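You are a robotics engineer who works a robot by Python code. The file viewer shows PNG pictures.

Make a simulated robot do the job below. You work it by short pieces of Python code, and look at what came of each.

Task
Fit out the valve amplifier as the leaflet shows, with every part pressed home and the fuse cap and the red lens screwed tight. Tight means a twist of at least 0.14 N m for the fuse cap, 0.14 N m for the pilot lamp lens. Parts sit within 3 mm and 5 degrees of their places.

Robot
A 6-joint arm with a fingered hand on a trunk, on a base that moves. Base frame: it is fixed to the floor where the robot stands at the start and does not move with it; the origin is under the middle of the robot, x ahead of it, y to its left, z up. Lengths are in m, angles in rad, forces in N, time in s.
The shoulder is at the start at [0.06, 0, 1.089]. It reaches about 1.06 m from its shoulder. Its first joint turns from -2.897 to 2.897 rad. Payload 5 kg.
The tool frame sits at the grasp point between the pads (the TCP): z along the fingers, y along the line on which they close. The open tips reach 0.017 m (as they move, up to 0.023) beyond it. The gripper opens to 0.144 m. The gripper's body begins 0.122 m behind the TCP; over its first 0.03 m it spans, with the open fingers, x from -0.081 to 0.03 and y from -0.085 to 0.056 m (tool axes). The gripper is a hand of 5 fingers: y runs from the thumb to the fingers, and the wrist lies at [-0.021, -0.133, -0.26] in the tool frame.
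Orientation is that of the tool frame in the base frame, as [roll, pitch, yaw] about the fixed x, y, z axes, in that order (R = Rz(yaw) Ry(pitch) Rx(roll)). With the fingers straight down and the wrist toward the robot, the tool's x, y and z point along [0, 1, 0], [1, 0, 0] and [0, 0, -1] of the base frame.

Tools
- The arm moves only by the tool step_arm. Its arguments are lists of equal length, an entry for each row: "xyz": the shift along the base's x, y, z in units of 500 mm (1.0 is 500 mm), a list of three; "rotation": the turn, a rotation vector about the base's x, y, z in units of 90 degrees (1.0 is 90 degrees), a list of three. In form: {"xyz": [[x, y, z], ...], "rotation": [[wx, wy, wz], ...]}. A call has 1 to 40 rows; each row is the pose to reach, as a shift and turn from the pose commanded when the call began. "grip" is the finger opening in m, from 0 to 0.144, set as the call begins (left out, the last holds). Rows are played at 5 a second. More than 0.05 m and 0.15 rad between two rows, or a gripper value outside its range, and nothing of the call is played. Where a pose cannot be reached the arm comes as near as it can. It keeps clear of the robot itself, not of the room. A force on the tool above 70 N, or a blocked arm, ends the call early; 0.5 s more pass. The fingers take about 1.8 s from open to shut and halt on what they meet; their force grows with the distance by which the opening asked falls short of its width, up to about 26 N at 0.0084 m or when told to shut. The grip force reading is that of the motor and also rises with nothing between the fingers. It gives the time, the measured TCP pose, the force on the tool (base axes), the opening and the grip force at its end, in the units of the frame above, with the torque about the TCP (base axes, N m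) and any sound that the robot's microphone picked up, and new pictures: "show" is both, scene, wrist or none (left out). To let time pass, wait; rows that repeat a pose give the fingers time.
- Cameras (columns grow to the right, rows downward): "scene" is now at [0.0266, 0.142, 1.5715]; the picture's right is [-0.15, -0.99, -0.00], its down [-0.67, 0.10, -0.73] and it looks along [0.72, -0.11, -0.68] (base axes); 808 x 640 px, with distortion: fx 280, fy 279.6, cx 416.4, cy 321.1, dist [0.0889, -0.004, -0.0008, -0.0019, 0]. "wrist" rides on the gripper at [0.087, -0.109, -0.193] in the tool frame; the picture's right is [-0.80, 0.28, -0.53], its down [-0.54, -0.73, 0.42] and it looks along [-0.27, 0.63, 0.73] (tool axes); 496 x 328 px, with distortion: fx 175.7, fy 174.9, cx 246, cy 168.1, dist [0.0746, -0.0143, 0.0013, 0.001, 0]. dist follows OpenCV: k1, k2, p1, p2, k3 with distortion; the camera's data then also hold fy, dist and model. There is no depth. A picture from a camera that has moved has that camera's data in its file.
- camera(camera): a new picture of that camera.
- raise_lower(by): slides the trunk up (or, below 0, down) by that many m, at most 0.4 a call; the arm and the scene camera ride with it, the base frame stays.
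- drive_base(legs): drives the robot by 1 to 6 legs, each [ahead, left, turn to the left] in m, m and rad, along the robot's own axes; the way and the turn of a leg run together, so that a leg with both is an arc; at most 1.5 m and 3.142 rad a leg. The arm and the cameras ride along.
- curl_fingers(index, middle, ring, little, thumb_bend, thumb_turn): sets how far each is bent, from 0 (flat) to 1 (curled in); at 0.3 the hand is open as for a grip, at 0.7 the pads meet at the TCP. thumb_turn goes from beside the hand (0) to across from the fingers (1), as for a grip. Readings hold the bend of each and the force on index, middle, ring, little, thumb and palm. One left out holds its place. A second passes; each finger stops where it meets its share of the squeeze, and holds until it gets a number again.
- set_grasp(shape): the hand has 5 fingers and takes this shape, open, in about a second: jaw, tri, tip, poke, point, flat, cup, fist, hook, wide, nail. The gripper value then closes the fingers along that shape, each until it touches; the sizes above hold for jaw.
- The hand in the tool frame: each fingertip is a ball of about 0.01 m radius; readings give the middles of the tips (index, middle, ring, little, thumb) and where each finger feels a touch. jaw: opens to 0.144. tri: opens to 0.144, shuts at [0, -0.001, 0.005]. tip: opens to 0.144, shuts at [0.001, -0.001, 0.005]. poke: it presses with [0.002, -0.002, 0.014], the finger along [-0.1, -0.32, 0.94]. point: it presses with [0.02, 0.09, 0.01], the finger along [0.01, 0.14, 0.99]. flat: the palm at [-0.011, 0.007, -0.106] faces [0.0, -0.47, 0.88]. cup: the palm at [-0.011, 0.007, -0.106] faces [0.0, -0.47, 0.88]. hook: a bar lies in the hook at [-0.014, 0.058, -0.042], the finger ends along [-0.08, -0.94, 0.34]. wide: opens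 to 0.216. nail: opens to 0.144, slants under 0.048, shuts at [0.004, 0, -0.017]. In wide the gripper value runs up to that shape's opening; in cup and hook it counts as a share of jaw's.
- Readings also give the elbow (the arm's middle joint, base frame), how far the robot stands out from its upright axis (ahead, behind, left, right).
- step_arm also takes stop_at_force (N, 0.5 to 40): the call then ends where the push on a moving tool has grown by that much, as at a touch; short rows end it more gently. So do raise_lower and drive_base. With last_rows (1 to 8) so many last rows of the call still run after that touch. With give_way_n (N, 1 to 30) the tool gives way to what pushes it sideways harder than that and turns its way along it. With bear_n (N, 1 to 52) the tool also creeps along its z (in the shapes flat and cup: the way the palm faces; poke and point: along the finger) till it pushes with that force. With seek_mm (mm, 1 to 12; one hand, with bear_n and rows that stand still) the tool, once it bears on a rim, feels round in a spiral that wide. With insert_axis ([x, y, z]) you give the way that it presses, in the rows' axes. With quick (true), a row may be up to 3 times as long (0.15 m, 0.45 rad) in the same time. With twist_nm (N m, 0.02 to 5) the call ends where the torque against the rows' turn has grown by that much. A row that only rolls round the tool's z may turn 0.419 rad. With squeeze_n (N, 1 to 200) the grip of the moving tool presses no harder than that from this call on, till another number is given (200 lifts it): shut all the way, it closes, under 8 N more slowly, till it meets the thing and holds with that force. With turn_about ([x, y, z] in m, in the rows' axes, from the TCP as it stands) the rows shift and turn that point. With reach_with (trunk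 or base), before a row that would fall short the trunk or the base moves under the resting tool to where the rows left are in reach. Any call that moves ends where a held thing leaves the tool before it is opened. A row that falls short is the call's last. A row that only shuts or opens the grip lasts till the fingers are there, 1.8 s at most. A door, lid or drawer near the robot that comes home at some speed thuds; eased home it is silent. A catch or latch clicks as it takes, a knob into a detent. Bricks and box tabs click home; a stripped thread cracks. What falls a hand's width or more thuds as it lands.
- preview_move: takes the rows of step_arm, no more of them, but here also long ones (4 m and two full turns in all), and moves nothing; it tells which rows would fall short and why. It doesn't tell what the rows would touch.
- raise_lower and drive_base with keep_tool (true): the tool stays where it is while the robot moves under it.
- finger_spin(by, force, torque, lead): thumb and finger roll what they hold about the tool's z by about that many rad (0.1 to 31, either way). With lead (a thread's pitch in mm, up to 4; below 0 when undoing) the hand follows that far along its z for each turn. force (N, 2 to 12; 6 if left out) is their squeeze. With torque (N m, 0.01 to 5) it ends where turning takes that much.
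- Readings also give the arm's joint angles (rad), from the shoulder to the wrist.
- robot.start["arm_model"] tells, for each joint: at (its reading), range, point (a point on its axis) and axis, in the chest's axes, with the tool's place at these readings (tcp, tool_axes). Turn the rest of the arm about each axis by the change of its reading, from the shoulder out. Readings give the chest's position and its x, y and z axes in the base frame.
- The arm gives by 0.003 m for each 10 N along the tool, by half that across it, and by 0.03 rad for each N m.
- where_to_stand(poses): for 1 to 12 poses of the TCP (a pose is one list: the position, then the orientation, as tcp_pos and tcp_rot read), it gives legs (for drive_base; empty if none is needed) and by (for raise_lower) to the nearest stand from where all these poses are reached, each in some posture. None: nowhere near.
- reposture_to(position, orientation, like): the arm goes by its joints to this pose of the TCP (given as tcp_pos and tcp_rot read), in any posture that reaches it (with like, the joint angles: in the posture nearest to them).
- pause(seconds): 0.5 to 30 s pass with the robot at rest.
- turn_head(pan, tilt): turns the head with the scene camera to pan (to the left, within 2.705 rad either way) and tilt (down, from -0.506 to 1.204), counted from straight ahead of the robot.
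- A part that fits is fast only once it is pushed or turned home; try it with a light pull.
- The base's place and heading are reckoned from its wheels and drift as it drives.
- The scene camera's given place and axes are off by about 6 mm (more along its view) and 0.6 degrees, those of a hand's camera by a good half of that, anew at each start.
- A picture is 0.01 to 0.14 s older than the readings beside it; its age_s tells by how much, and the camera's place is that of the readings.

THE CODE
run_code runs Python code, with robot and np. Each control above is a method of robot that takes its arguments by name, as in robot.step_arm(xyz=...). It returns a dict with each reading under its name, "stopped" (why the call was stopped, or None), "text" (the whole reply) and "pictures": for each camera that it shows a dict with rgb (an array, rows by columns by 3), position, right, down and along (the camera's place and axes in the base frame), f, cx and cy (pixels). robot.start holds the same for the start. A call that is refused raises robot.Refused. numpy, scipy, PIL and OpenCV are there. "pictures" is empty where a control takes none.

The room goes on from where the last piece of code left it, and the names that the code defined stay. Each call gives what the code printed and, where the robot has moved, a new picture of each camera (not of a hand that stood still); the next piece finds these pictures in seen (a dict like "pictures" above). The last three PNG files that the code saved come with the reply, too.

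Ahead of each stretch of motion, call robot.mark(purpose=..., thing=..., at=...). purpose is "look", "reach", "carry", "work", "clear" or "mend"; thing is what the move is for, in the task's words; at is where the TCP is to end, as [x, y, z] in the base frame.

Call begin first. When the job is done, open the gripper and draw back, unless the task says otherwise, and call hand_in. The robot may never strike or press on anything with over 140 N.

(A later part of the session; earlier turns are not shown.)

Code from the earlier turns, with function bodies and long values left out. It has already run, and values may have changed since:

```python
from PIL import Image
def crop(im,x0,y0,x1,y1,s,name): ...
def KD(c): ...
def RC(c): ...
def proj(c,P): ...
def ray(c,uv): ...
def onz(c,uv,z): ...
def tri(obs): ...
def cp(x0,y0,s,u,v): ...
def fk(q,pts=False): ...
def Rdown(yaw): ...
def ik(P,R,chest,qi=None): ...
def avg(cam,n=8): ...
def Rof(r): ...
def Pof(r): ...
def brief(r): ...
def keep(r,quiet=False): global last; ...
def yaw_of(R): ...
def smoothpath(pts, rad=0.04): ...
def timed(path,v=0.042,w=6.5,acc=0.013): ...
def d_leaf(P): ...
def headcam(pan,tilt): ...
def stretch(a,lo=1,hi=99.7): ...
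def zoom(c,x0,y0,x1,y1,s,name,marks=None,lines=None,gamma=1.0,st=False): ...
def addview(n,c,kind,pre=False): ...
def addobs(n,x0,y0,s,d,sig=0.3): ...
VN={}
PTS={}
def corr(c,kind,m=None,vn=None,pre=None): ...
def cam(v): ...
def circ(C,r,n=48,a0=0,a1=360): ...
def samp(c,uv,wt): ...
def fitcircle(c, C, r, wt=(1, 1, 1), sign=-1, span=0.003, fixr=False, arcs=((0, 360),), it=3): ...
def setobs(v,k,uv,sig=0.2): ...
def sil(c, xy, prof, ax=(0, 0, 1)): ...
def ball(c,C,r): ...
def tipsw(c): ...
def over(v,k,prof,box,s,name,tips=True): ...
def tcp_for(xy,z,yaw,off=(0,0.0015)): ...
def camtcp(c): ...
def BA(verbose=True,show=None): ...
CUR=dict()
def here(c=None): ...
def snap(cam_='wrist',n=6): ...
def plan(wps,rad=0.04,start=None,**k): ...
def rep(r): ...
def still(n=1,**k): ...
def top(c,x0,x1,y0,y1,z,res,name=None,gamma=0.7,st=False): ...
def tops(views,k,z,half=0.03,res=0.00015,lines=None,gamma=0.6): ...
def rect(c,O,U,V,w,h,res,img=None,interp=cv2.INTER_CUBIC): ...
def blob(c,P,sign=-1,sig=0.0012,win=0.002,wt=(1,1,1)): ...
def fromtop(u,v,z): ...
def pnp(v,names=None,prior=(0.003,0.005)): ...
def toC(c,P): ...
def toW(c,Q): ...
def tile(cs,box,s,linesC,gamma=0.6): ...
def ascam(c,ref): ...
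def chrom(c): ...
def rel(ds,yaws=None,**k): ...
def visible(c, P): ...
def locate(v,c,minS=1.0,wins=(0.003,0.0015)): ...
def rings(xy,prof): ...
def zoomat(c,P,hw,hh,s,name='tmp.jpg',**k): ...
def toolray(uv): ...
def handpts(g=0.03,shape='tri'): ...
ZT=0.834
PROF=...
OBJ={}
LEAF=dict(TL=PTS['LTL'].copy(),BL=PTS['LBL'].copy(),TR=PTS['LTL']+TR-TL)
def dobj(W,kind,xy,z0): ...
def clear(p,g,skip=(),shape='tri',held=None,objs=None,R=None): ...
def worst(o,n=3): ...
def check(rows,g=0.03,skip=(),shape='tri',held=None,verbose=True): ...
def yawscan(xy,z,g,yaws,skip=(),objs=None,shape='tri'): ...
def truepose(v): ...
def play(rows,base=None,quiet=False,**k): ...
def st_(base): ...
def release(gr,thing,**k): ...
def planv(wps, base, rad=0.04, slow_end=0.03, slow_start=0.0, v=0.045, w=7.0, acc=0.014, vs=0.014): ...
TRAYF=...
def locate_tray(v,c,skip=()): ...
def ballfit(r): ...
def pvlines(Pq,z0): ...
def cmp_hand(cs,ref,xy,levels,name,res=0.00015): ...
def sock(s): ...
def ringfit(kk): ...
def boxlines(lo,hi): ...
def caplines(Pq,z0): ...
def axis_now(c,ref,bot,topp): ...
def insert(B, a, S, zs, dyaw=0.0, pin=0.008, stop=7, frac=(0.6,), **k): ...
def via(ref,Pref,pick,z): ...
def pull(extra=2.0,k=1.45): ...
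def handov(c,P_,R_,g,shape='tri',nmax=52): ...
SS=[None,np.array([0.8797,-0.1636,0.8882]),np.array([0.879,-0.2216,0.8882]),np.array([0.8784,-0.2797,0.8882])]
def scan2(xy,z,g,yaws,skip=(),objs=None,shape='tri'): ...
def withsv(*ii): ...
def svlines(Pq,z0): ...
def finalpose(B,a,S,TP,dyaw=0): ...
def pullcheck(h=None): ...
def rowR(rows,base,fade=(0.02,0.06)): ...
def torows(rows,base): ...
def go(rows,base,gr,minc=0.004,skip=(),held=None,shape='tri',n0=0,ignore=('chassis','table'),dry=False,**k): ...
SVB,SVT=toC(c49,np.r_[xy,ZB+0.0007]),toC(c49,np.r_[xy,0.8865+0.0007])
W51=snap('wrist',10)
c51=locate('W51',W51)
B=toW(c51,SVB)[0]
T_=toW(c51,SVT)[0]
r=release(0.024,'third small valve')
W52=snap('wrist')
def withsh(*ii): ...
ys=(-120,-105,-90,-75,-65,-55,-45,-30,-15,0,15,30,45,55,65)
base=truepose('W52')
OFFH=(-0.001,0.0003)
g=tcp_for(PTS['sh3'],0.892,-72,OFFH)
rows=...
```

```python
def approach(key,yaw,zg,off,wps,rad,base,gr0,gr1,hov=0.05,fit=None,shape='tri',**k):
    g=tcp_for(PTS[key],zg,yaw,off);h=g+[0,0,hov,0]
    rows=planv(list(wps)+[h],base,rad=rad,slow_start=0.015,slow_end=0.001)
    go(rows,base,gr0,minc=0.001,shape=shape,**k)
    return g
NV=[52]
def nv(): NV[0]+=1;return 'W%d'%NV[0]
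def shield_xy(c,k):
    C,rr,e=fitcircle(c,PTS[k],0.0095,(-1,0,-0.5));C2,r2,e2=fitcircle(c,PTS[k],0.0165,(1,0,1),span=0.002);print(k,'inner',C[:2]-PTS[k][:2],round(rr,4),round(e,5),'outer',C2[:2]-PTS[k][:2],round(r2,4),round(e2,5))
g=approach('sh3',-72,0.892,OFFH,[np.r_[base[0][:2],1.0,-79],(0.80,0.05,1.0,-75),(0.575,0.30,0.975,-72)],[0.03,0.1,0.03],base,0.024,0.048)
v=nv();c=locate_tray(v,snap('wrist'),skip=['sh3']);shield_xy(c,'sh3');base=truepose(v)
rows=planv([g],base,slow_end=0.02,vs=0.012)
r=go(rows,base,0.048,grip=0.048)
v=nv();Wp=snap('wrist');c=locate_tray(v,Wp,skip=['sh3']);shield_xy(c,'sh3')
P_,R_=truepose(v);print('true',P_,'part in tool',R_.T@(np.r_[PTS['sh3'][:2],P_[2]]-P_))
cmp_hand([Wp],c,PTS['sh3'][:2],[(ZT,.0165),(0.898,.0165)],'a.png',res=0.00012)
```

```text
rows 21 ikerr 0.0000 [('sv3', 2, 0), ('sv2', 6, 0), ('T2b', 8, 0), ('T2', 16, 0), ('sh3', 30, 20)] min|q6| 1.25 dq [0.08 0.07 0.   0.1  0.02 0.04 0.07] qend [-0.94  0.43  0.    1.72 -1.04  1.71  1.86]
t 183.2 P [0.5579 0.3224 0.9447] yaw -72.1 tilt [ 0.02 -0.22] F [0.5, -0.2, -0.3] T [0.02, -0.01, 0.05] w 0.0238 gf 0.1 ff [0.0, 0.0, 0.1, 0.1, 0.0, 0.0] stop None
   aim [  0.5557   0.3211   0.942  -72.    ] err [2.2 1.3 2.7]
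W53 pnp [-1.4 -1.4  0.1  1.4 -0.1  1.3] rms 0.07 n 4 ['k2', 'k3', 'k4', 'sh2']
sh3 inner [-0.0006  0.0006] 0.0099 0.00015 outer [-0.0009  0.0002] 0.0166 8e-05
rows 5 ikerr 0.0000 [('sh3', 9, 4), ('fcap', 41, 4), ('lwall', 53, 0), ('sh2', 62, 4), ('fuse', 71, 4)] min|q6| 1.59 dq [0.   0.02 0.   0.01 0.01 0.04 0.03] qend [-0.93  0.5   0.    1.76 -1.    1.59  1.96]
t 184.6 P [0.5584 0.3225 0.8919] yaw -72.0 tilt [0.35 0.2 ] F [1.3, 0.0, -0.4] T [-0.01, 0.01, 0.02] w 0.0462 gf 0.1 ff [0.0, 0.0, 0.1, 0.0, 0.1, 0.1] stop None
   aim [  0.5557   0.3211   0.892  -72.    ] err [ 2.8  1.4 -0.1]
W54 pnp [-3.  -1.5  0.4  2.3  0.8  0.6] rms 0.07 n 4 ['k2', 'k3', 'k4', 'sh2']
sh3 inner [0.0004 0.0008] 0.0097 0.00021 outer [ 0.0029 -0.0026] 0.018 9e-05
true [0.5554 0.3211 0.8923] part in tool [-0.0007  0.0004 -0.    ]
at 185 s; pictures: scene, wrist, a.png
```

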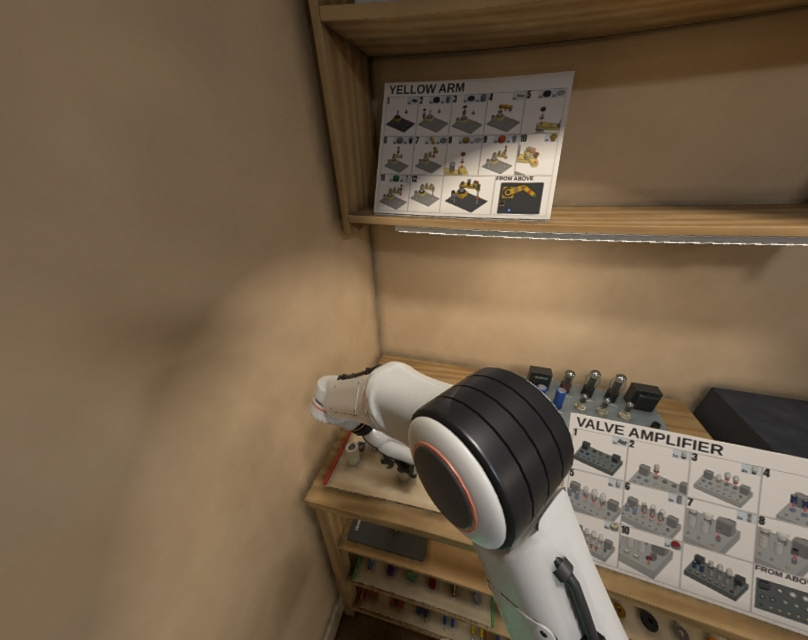

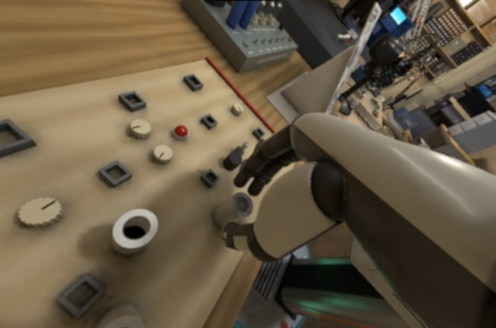

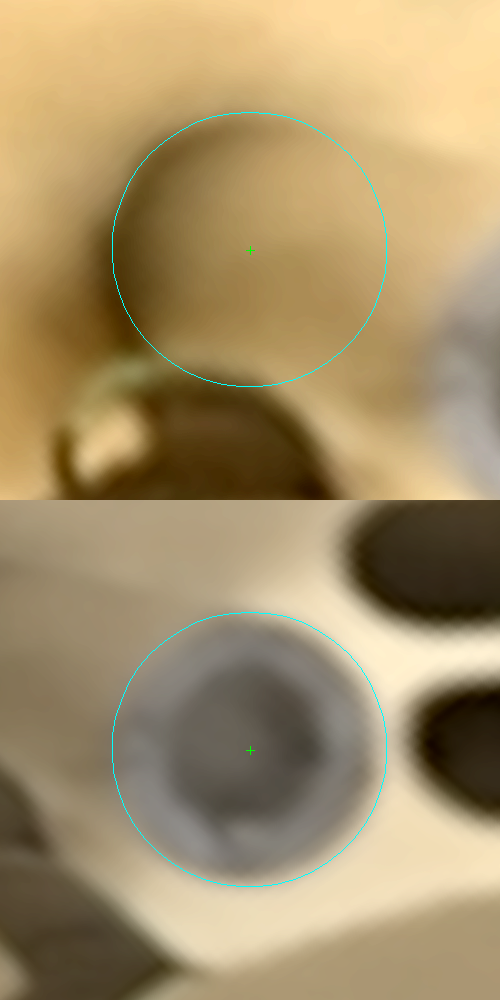

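```python
S=snap('scene',8)
Image.fromarray(S['rgb']).save('a.png')
cS=corr(S,'s',None,VN['S4'])
print(LEAF)
U=LEAF['TR']-LEAF['TL'];V=LEAF['BL']-LEAF['TL']
im=rect(cS,LEAF['TL'],U/np.linalg.norm(U),V/np.linalg.norm(V),np.linalg.norm(U),np.linalg.norm(V),0.0004,img=S['f32'])
Image.fromarray(np.clip(im,0,255).astype(np.uint8)).save('b.png')
Image.fromarray(Wp['rgb']).resize((992,656),Image.BICUBIC).save('c.png')
```

```text
{'TL': array([ 0.6394, -0.0401,  1.0903]), 'BL': array([ 0.4898, -0.0437,  0.8299]), 'TR': array([ 0.6485, -0.4517,  1.09  ])}
at 185 s; pictures: a.png, b.png, c.png
```

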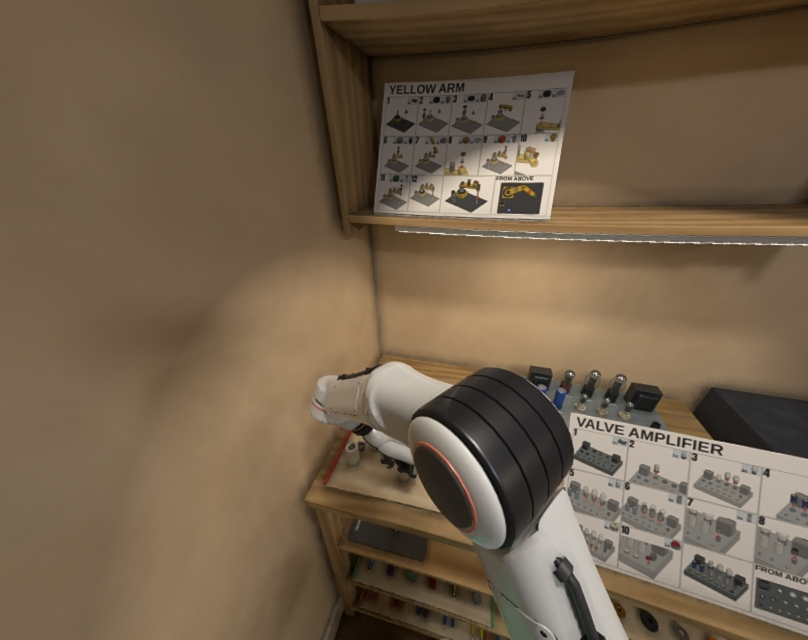

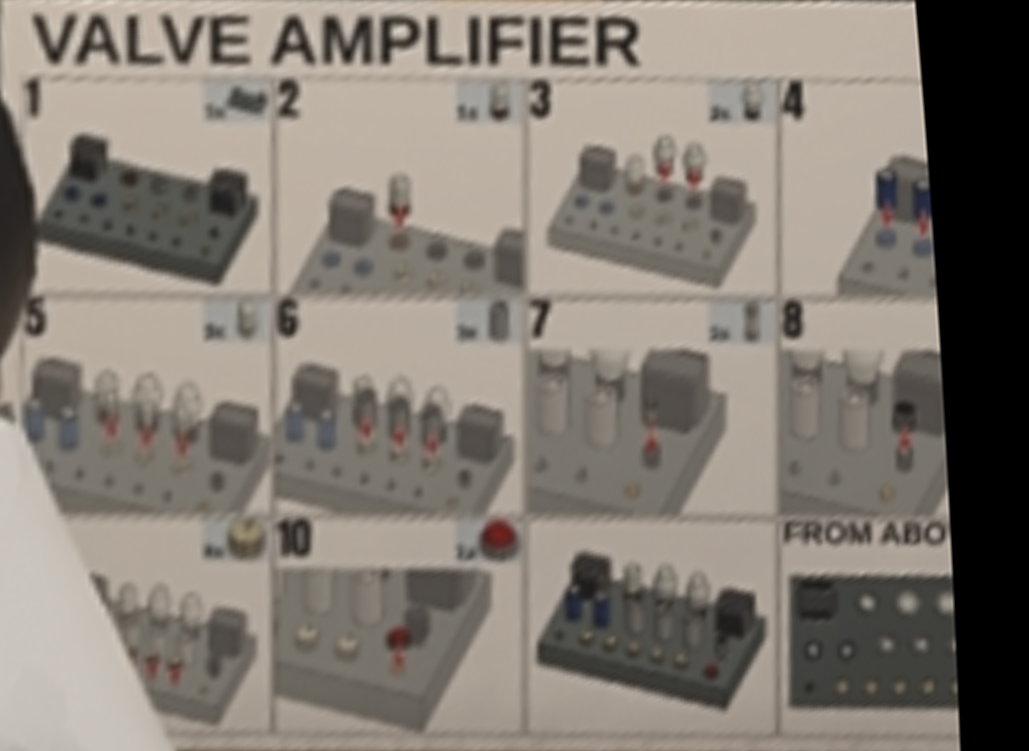

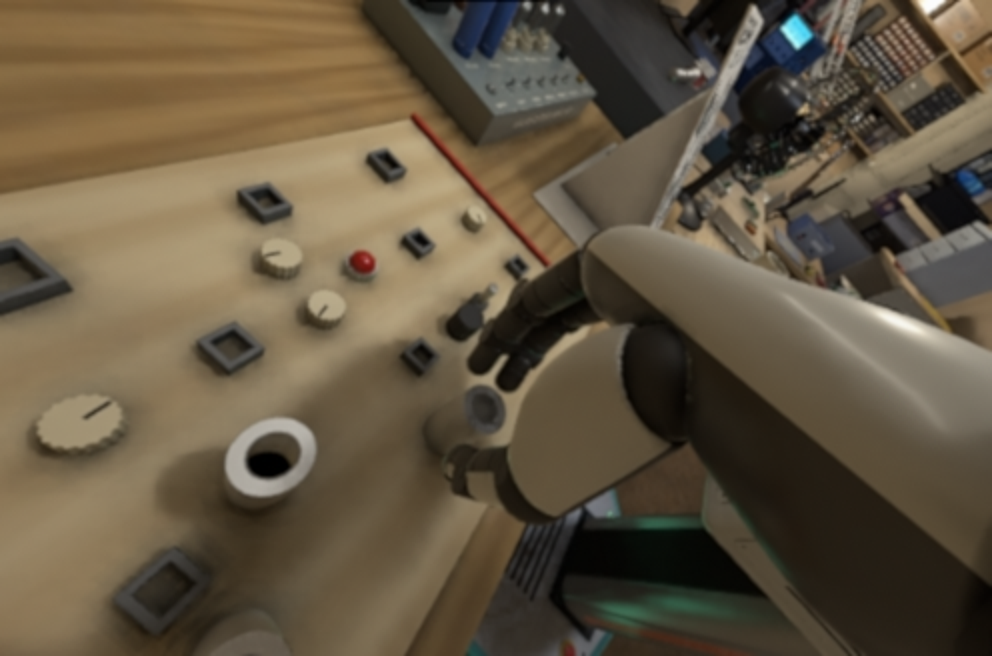

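```python
Wo=Wp; cref=c
robot.mark(purpose='reach',thing='shield',at=CUR['P'].tolist())
r=still(1,grip=0.0)
print(ballfit(r), np.array(r['fingertips']))
Wc=snap();v=nv();cc=locate_tray(v,Wc,skip=('sh3',));Pc_,Rc_=truepose(v);print(v,Pc_,yaw_of(Rc_))
shield_xy(cref,'sh3');shield_xy(cc,'sh3')
a,_=zoomat(cref,PTS['sh3']-[0,0,0.02],50,40,6,lines=[circ(PTS['sh3'],0.0165),circ(PTS['sh3']-[0,0,0.064],0.0165)],gamma=0.6)
b,_=zoomat(cc,PTS['sh3']-[0,0,0.02],50,40,6,lines=[circ(PTS['sh3'],0.0165),circ(PTS['sh3']-[0,0,0.064],0.0165)],gamma=0.6)
Image.fromarray(np.hstack([a,b])).save('a.png')
```

```text
t 185.9 P [0.5585 0.3224 0.8919] yaw -72.0 tilt [0.35 0.22] F [-0.03, 0.08, 0.03] T [0.01, -0.02, 0.01] w 0.0252 gf 25.7 ff [7.7, 7.9, 0.0, 0.1, 15.2, 0.0] stop None
[-0.0006  0.0021  0.0247] [[ 0.013   0.0227  0.006 ]
 [-0.0135  0.0231  0.0054]
 [-0.0354 -0.0094 -0.0808]
 [-0.0507 -0.0115 -0.0915]
 [-0.0001 -0.0226  0.0038]]
W55 pnp [-3.1 -1.5  0.4  2.6  0.9  0.7] rms 0.07 n 4 ['k2', 'k3', 'k4', 'sh2']
W55 [0.5555 0.3209 0.8924] -71.95567574314113
sh3 inner [0.0004 0.0008] 0.0097 0.00021 outer [ 0.0029 -0.0026] 0.018 9e-05
sh3 inner [ 0.0005 -0.0018] 0.0093 0.0002 outer [ 0.0006 -0.0027] 0.016 8e-05
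at 186 s; pictures: scene, wrist, a.png
```

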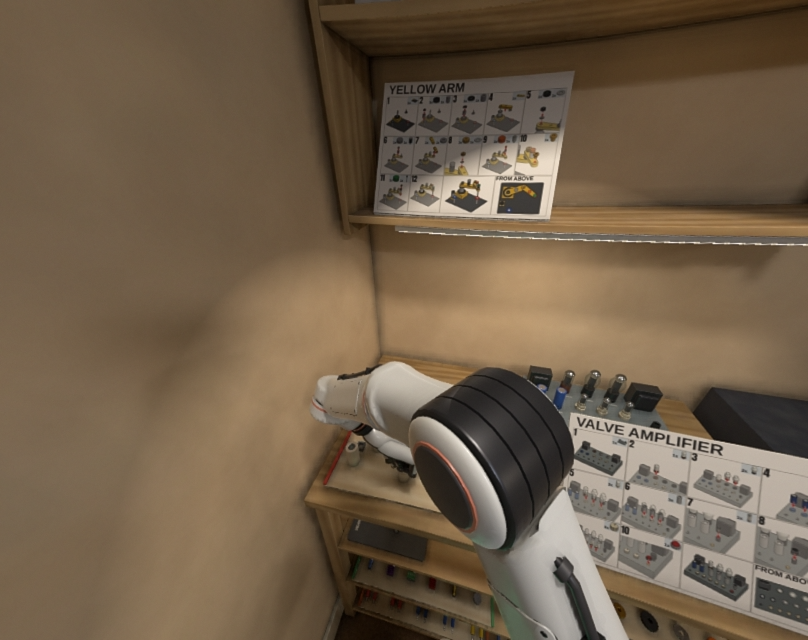

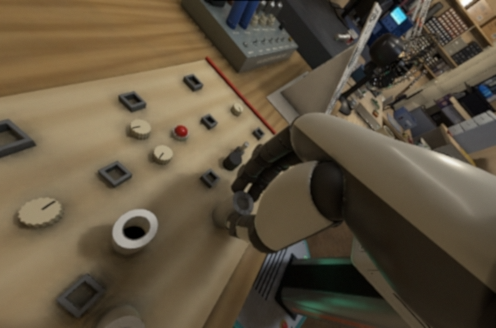

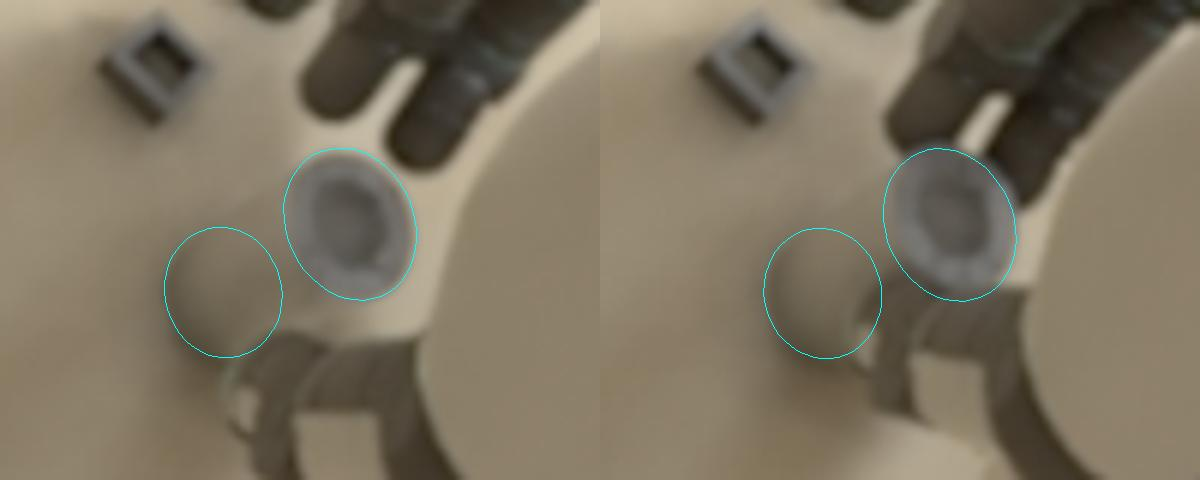

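```python
OBJ.pop('sh3');TRAYF.pop('sh3')
offS=(-0.0006,0.0018);hb=Pc_[2]-0.834
h=tcp_for(SS[3],0.950+hb,-75,offS);print(h,hb)
base=(Pc_,Rc_)
wps=[[0.5555,0.321,0.96,-72],[0.80,0.10,1.04,-74],[0.872,-0.10,1.04,-75],[h[0],h[1],1.035,-75],h]
rows=planv(wps,base,rad=0.07,slow_start=0.012,slow_end=0.015)
Q=go(rows,base,0.03,held=('sh',hb),dry=True,n0=1)
print(np.round(rows,3))
for z in (0.99,0.96,0.935): print(z,worst(clear(np.r_[h[:2],z,-75],0.036,skip=('sv3',)),5))
```

```text
[  0.8785  -0.2778   1.0084 -75.    ] 0.05838664986174125
rows 22 ikerr 0.0000 [('sv3', -3, 21), ('cap2', 23, 15), ('cap1', 24, 13), ('sv2', 26, 18), ('sv1', 27, 16)] min|q6| 1.28 dq [0.08 0.03 0.   0.07 0.03 0.06 0.08] qend [ 0.24  0.73  0.    1.08 -1.    1.28  0.95]
[[  0.556   0.321   0.901 -71.961]
 [  0.557   0.32    0.917 -71.983]
 [  0.565   0.312   0.944 -72.068]
 [  0.589   0.291   0.969 -72.273]
 [  0.62    0.263   0.981 -72.525]
 [  0.651   0.235   0.991 -72.779]
 [  0.682   0.207   1.001 -73.034]
 [  0.713   0.179   1.012 -73.288]
 [  0.744   0.151   1.022 -73.542]
 [  0.774   0.121   1.031 -73.794]
 [  0.799   0.086   1.037 -74.035]
 [  0.818   0.048   1.04  -74.257]
 [  0.833   0.008   1.04  -74.462]
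 [  0.848  -0.033   1.04  -74.664]
 [  0.861  -0.074   1.04  -74.838]
 [  0.869  -0.116   1.039 -74.95 ]
 [  0.874  -0.159   1.038 -74.998]
 [  0.876  -0.202   1.037 -75.   ]
 [  0.877  -0.241   1.034 -75.   ]
 [  0.878  -0.266   1.027 -75.   ]
 [  0.878  -0.277   1.017 -75.   ]
 [  0.879  -0.278   1.008 -75.   ]]
0.99 [('T2', 38), ('pv1', 40), ('T2b', 42), ('sv2', 42), ('pv2', 69)]
0.96 [('sv2', 18), ('T2b', 19), ('T2', 21), ('pv1', 34), ('pv2', 63)]
0.935 [('sv2', 6), ('T2b', 7), ('T2', 15), ('pv1', 33), ('chassis', 43)]
at 186 s; pictures: none, as the robot has not moved
```

```python
robot.mark(purpose='carry',thing='shield',at=h[:3].tolist())
r=go(rows,base,0.03,held=('sh',hb),n0=1,skip=('sv3',))
print(ballfit(r))
Wh=snap();vh=nv();ch=locate(vh,Wh);TP=truepose(vh);print(vh,TP[0],yaw_of(TP[1]),np.degrees(TP[1][:2,2]))
def shlines(P,R,off,hb,tilt=(0,0)):
    a=-(R[:,2]+R[:,0]*tilt[0]+R[:,1]*tilt[1]);a/=np.linalg.norm(a)
    G=P+R@np.array([off[0],off[1],0.005]);B=G-a*(hb-0.005);T=B+a*0.064
    return B,T
B,T=shlines(*TP,offS,hb);print(B,T,B[:2]-SS[3][:2])
a,_=zoomat(ch,B,70,55,7,lines=[circ(T,0.0165),circ(B,0.0165),circ(SS[3],0.0135)],gamma=0.6)
b,_=zoomat(ch,B,70,55,7,gamma=0.6)
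Image.fromarray(np.hstack([a,b])).save('a.png')
S=snap('scene',8);cS=corr(S,'s',None,VN['S4'])
a,_=zoomat(cS,B,40,35,12,lines=[circ(T,0.0165),circ(B,0.0165),circ(SS[3],0.0135)],gamma=0.7)
b,_=zoomat(cS,B,40,35,12,gamma=0.7)
Image.fromarray(np.hstack([a,b])).save('b.png')
```

```text
rows 22 ikerr 0.0000 [('cap2', 23, 15), ('cap1', 24, 13), ('sv2', 26, 18), ('sv1', 27, 16), ('pv1', 35, 21)] min|q6| 1.28 dq [0.08 0.03 0.   0.07 0.03 0.06 0.08] qend [ 0.24  0.73  0.    1.08 -1.    1.28  0.95]
t 191.6 P [ 0.8806 -0.2785  1.0074] yaw -74.8 tilt [-0.38 -0.19] F [0.1, -0.2, -0.3] T [0.02, -0.01, -0.01] w 0.0236 gf 26.2 ff [13.3, 10.6, 0.0, 0.0, 23.9, 0.0] stop None
   aim [  0.8785  -0.2778   1.0084 -75.    ] err [ 2.1 -0.7 -1. ]
[0.0003 0.0016 0.0242]
W56 pnp [-1.3  0.1  1.2 -0.6  0.5 -0.7] rms 0.10 n 19
W56 [ 0.8793 -0.2784  1.0087] -74.86146564008047 [-0.4052 -0.2255]
[ 0.8788 -0.2805  0.9503] [ 0.8793 -0.2803  1.0143] [ 0.0004 -0.0008]
at 192 s; pictures: scene, wrist, a.png, b.png
```

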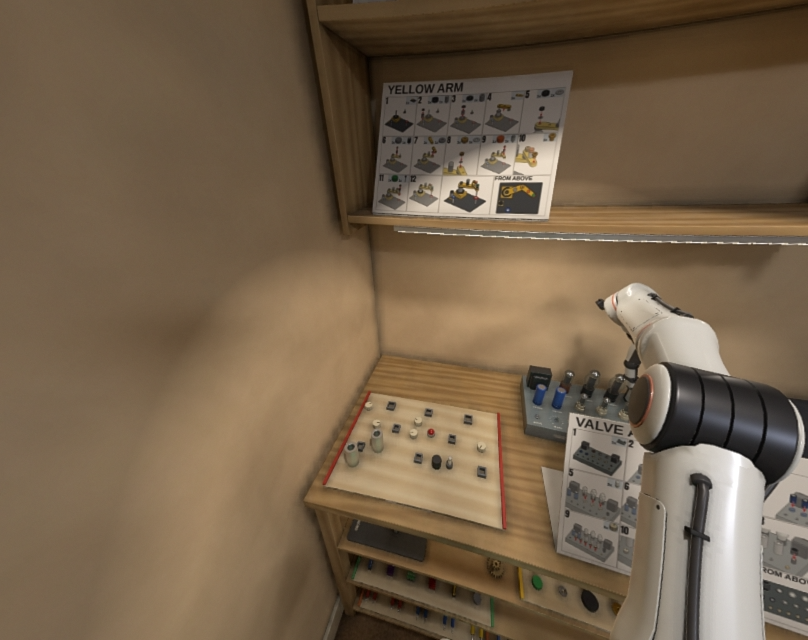

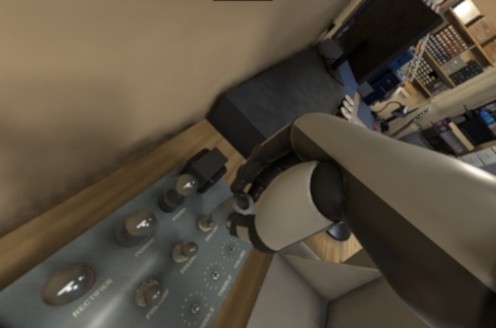

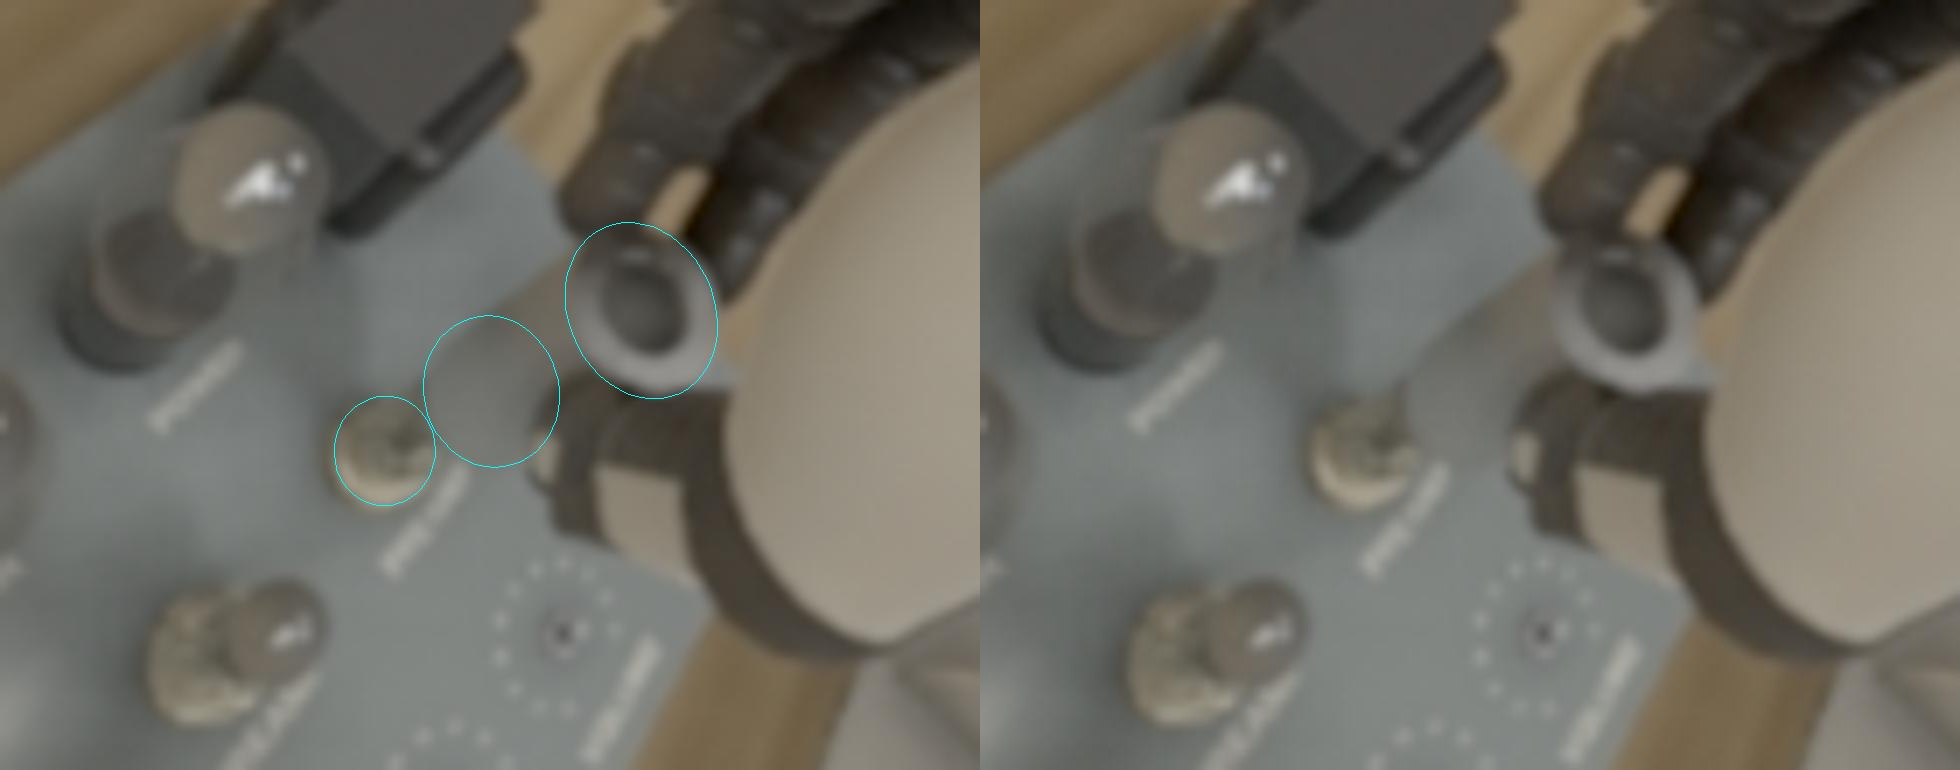

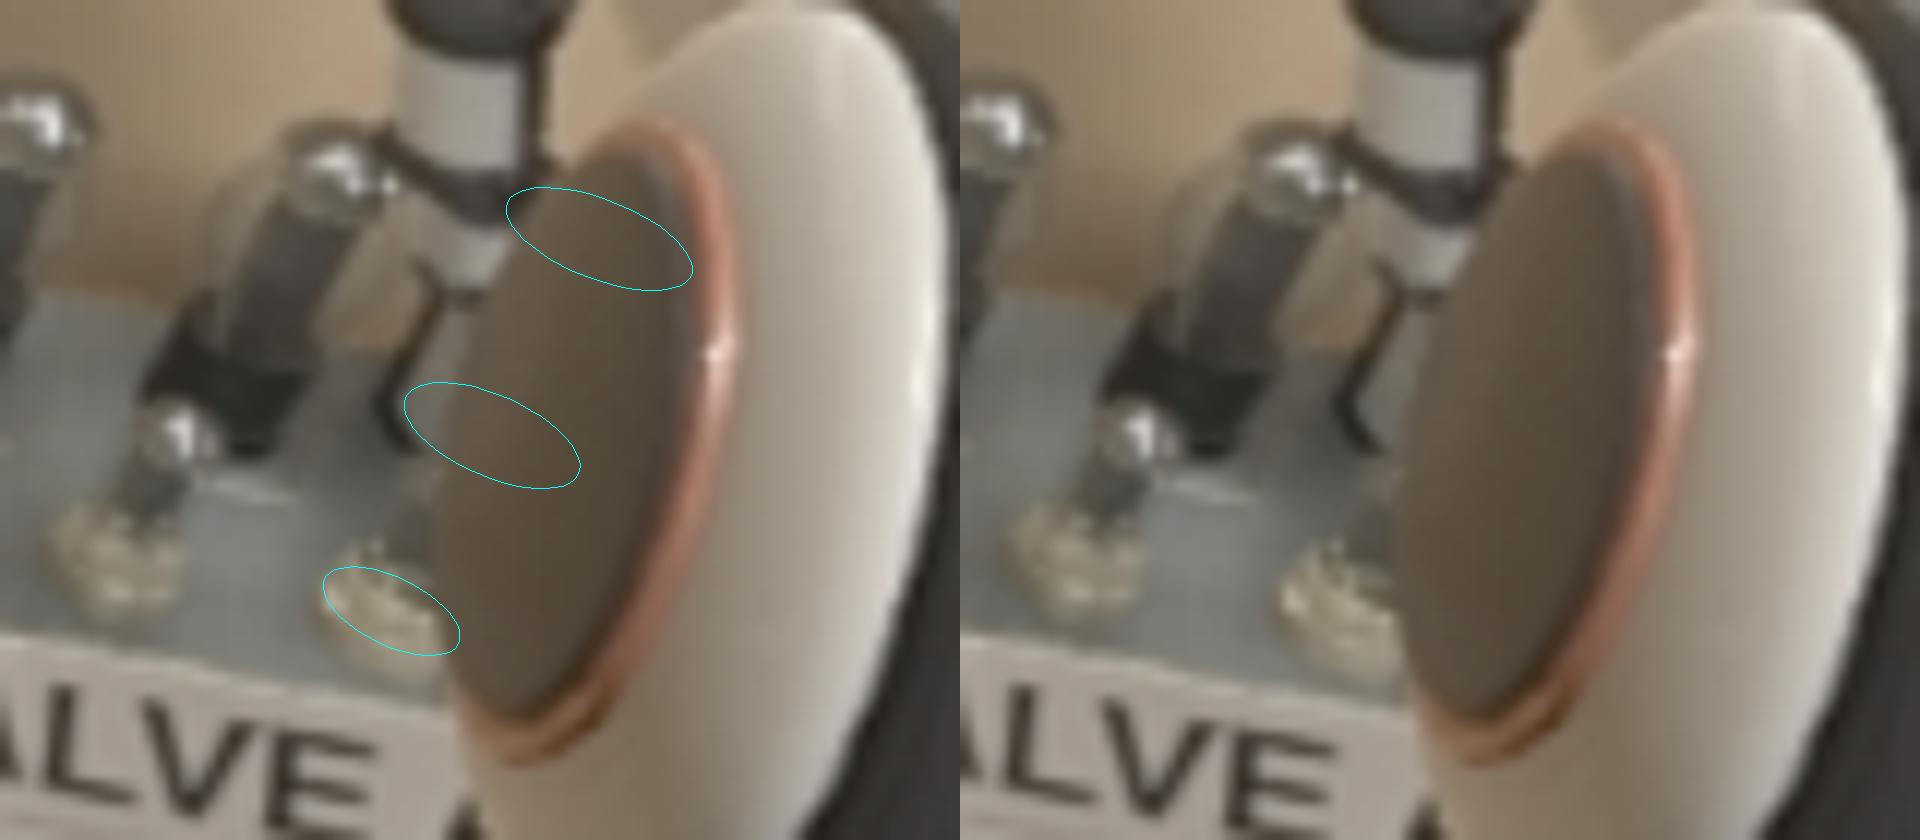

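```python
print(fitcircle(ch,T,0.0095,(-1,-1,-1),span=0.002))
im1=tops([ch],T,T[2],half=0.03,res=0.0001,lines=[circ(T,0.0165),circ(T,0.0095)])
im2=tops([ch],B,B[2],half=0.03,res=0.0001,lines=[circ(B,0.0165)])
im3=tops([ch],B,B[2],half=0.03,res=0.0001)
# colour-enhanced
def enh(c,P,z,half=0.03,res=0.0001,w=(1,0,-1)):
    im=rect(c,np.array([P[0]+half,P[1]+half,z]),np.array([0,-1.,0]),np.array([-1.,0,0]),2*half,2*half,res,img=c['f32'])
    d=(im@np.array(w,float))/(im.sum(2)+1);lo,hi=np.percentile(d,[2,98]);return np.repeat((np.clip((d-lo)/(hi-lo),0,1)*255).astype(np.uint8)[:,:,None],3,2)
Image.fromarray(np.hstack([im1,im2,im3])).save('a.png')
```

```text
(array([ 0.8789, -0.2807,  1.0143]), np.float64(0.009167251263796795), np.float64(0.0001221582854942522))
at 192 s; pictures: a.png
```

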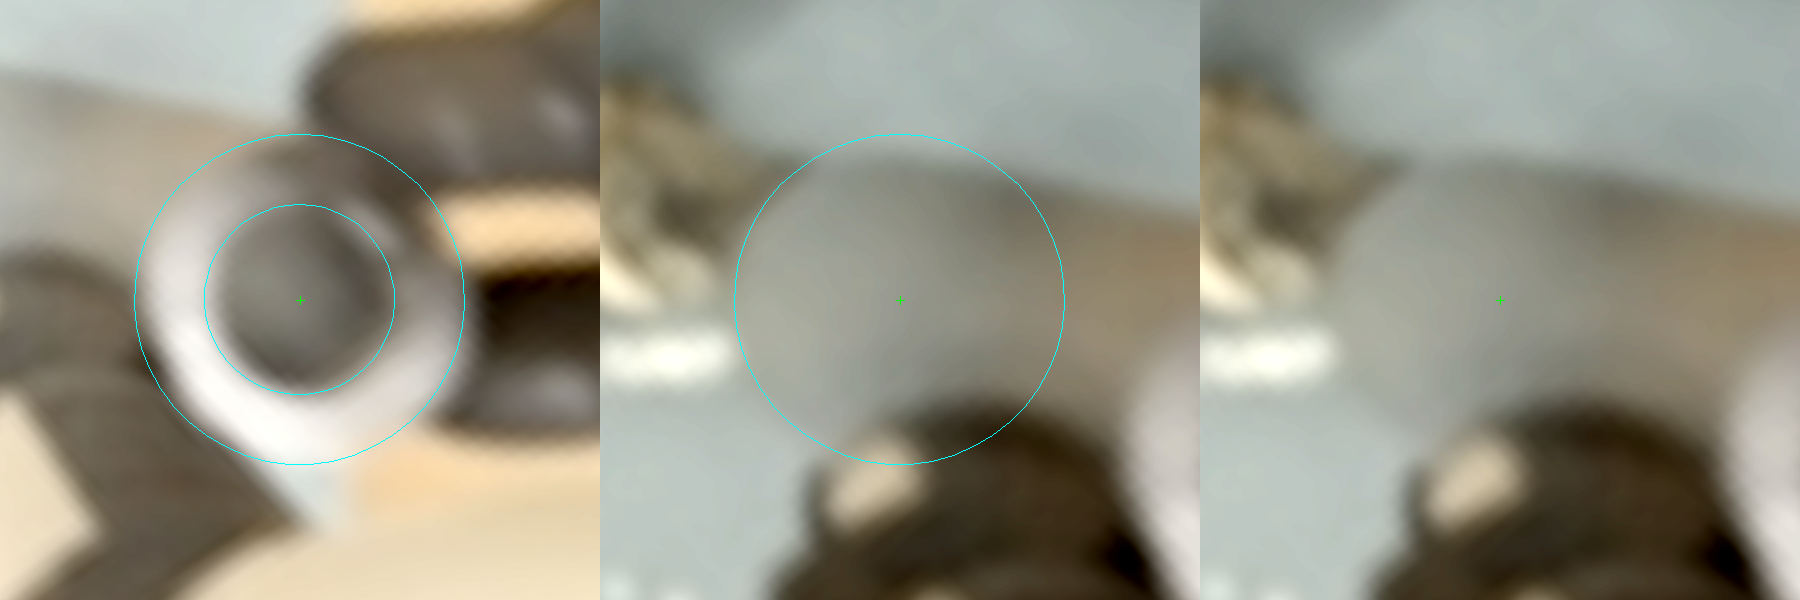

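```python
Bm=np.array([0.8778,-0.2797,B[2]]);Tm=np.array([0.8789,-0.2806,T[2]]);am=(Tm-Bm)/np.linalg.norm(Tm-Bm)
robot.mark(purpose='carry',thing='shield',at=[h[0],h[1],0.935])
z0=CUR['P'][2]
r=insert(Bm,am,SS[3],[5,15,25,35,45,55,60,64,67,70,72,74,76,78],pin=0.0,stop=5)
print('bottom z now',B[2]+CUR['P'][2]-z0)
```

```text
shift [  0.6   0.  -62.1] turn [-0.81 -0.98  0.  ]
t 195.0 P [ 0.8805 -0.2757  0.9473] yaw -74.7 tilt [ 0.56 -0.6 ] F [-0.2, 0.1, 1.1] T [-0.03, -0.03, 0.03] w 0.0241 gf 26.1 ff [14.0, 10.9, 0.1, 0.1, 24.7, 0.1] stop stopped in row 10: the force on the tool changed by as much as was asked; the commanded pose now lies on the row's line, as far along as the tool got
    {'stopped in row 10': "the force on the tool changed by as much as was asked; the commanded pose now lies on the row's line, as far along as the tool got"}
bottom z now 0.8901366943787121
at 195 s; pictures: scene, wrist
```

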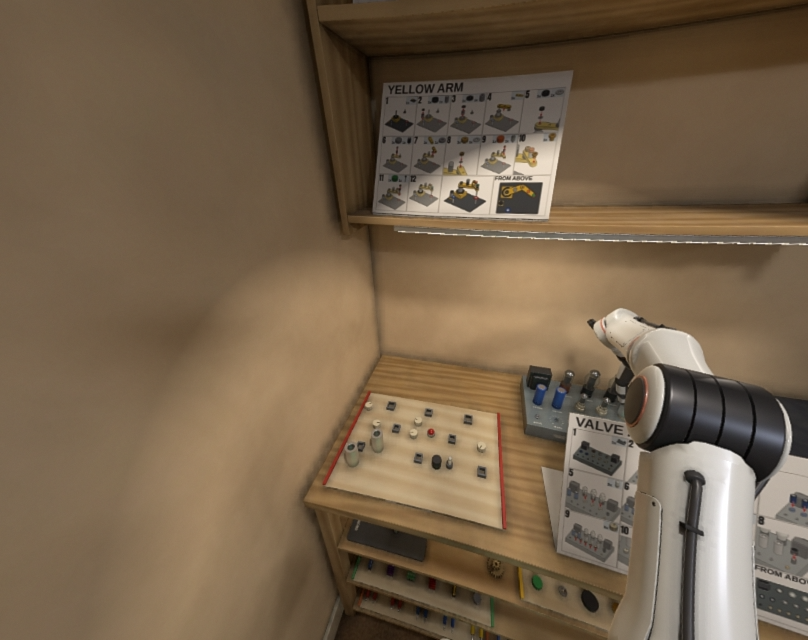

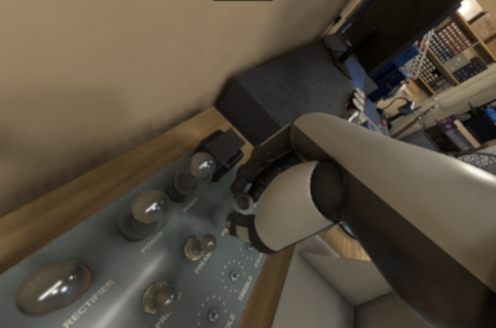

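```python
W2_=snap();v2=nv();c2=locate(v2,W2_);TP=truepose(v2);print(v2,TP[0],yaw_of(TP[1]),np.degrees(TP[1][:2,2]))
B2,a2=axis_now(c2,ch,Bm,Tm);T2=B2+a2*0.064;print(B2,a2,T2,B2[:2]-SS[3][:2])
print(fitcircle(c2,T2,0.0095,(-1,-1,-1),span=0.002))
im1=tops([c2],T2,T2[2],half=0.03,res=0.0001,lines=[circ(T2,0.016),circ(T2,0.0095)])
im2=tops([c2],SS[3],SS[3][2],half=0.03,res=0.0001,lines=[circ(SS[3],0.016)])
im3=tops([c2],SS[3],SS[3][2],half=0.03,res=0.0001)
Image.fromarray(np.hstack([im1,im2,im3])).save('a.png')
b,_=zoomat(c2,B2,70,55,7,gamma=0.5)
Image.fromarray(b).save('b.png')
```

```text
W57 pnp [-1.6 -1.8  0.4 -1.   0.4 -1.9] rms 0.08 n 16
W57 [ 0.879  -0.2774  0.9476] -74.80554308276946 [ 0.5358 -0.6613]
[ 0.8784 -0.2792  0.8893] [ 0.0008 -0.0064  1.    ] [ 0.8784 -0.2796  0.9533] [-0.      0.0005]
(array([ 0.8786, -0.2796,  0.9533]), np.float64(0.009402918768415765), np.float64(0.00010164999863673601))
at 195 s; pictures: a.png, b.png
```

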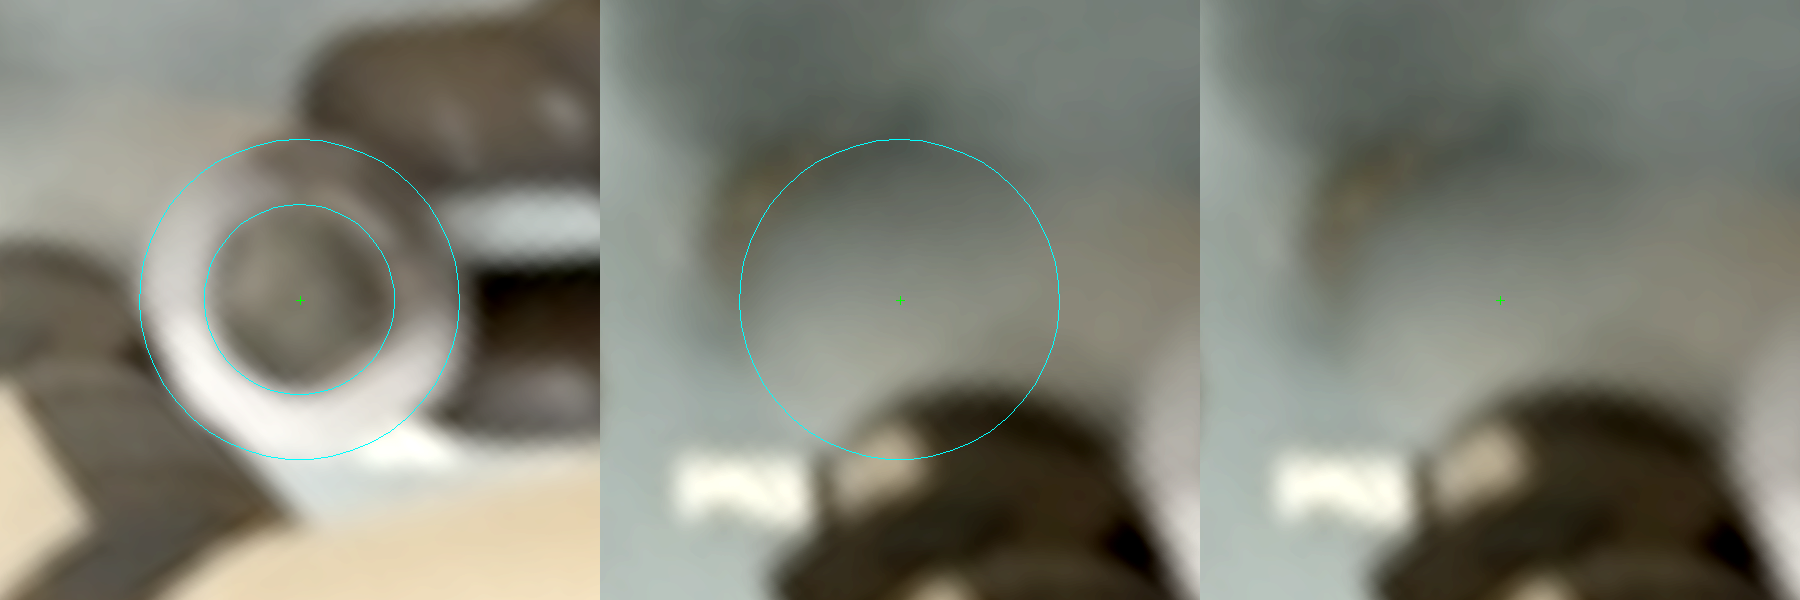

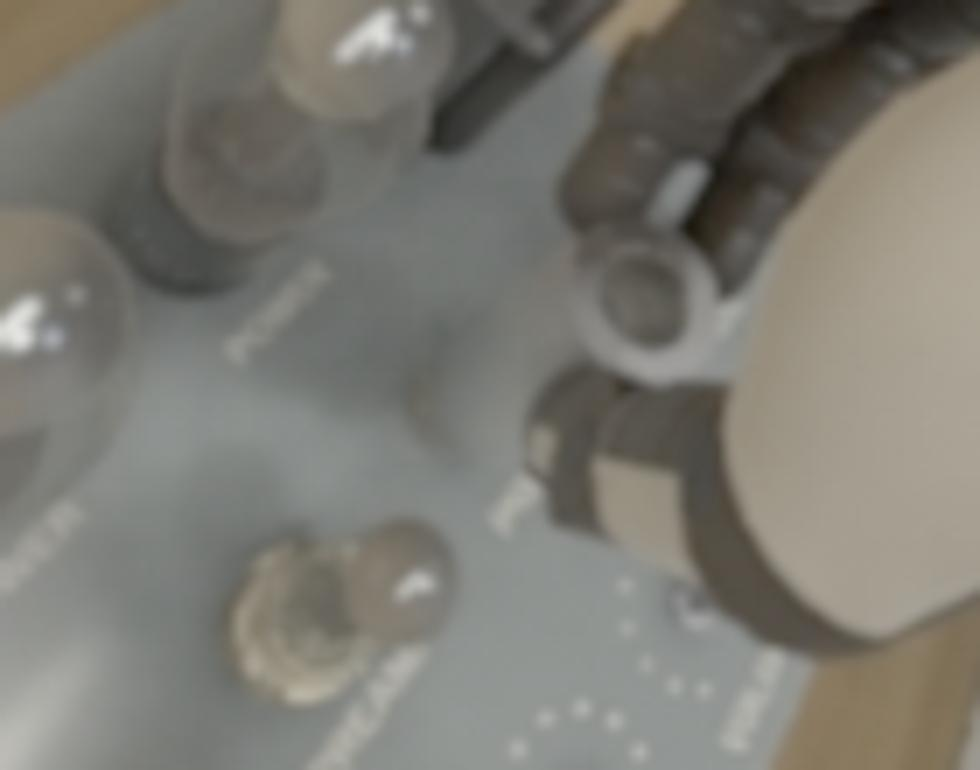

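```python
robot.mark(purpose='work',thing='shield',at=[h[0],h[1],0.935])
z0=CUR['P'][2]
r=still(3,bear_n=18,seek_mm=2,insert_axis=[0,0,-1])
print(r['text'][:1500]);print('bottom z',B2[2]+CUR['P'][2]-z0)
W3_=snap();v3=nv();c3=locate(v3,W3_);TP=truepose(v3);print(v3,TP[0],yaw_of(TP[1]),np.degrees(TP[1][:2,2]))
B3,a3=axis_now(c3,ch,Bm,Tm);T3=B3+a3*0.064;print(B3,a3,T3,B3[:2]-SS[3][:2])
print(fitcircle(c3,T3,0.0095,(-1,-1,-1),span=0.002))
b,_=zoomat(c3,B3,70,55,7,gamma=0.5)
Image.fromarray(b).save('b.png')
```

```text
t 197.8 P [ 0.881  -0.2768  0.9353] yaw -75.2 tilt [ 1.19 -1.2 ] F [-0.13, -0.72, 6.02] T [0.06, 0.0, -0.03] w 0.0238 gf 26.2 ff [14.4, 14.0, 0.0, 0.0, 25.2, 0.0] stop stopped in row 3: it sank and bears again, or is held from two sides; the commanded pose is now the measured one
    {'the tool went since the first touch': [0.0006, -0.0006, -0.0009], 'heard': 'snap', 'stopped in row 3': 'it sank and bears again, or is held from two sides; the commanded pose is now the measured one'}
time_s: 197.8
tcp_pos: [0.8783, -0.2767, 0.9363]
tcp_rot: [3.115, -0.016, 0.26]
force: [-2.2, 0.0, 2.8]
mean force: [-0.13, -0.72, 6.02]
wrist_torque: [0.06, 0.0, -0.03]
width: 0.0238
gripper_force: 26.2
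shape: tri
bend: [0.64, 0.64, 1.0, 1.0, 0.64, 1.0]
finger forces: [14.4, 14.0, 0.0, 0.0, 25.2, 0.0]
fingertips: [[0.0119, 0.0219, 0.0056], [-0.0129, 0.0219, 0.0044], [-0.0366, -0.0067, -0.0927], [-0.0532, -0.0075, -0.1017], [-0.001, -0.0225, 0.0038]]
touch: [[0.008, 0.0164, 0.0054], [-0.0095, 0.0154, 0.0051], -, -, [-0.0008, -0.0144, 0.0046]]
joint angles: [0.223, 0.757, 0.0, 1.22, -1.037, 1.107, 1.171]
elbow: [0.4341, -0.0611, 1.3203]
joints allow a turn about the tool's z of: [0.698, -0.698]
the tool went since the first touch: [0.0006, -0.0006, -0.0009]
trunk travel left (down, up): [-0.498, 0.092]
robot x, y, heading: [0.1117, 0.0017, -0.004]
stands out: [0.834, 0.319, 0.319, 0.357]
chest position: [0.112, 0.0009, 1.0887]
chest axes: [[1.0, -0.0017, -0.0012], [0.0017, 1.0, 0.0001], [0.0012, -0.0001, 1.0]]
head pan, tilt: [0.25, 0.552]
heard: snap
stopped in row 3: it sank and bears again, or is held from two sides; the commanded pose is now the measured one
bottom z 0.877327447263708
W58 pnp [-1.4 -1.3  0.2 -0.3  0.2 -0.2] rms 0.09 n 16
W58 [ 0.8796 -0.2781  0.9355] -75.22031468780425 [ 1.175  -1.2163]
[ 0.8797 -0.2804  0.8771] [-0.0105  0.0032  0.9999] [ 0.879  -0.2802  0.9411] [ 0.0013 -0.0007]
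(array([ 0.8781, -0.2799,  0.9411]), np.float64(0.009352609209819559), np.float64(9.988613795698245e-05))
at 198 s; pictures: scene, wrist, b.png
```

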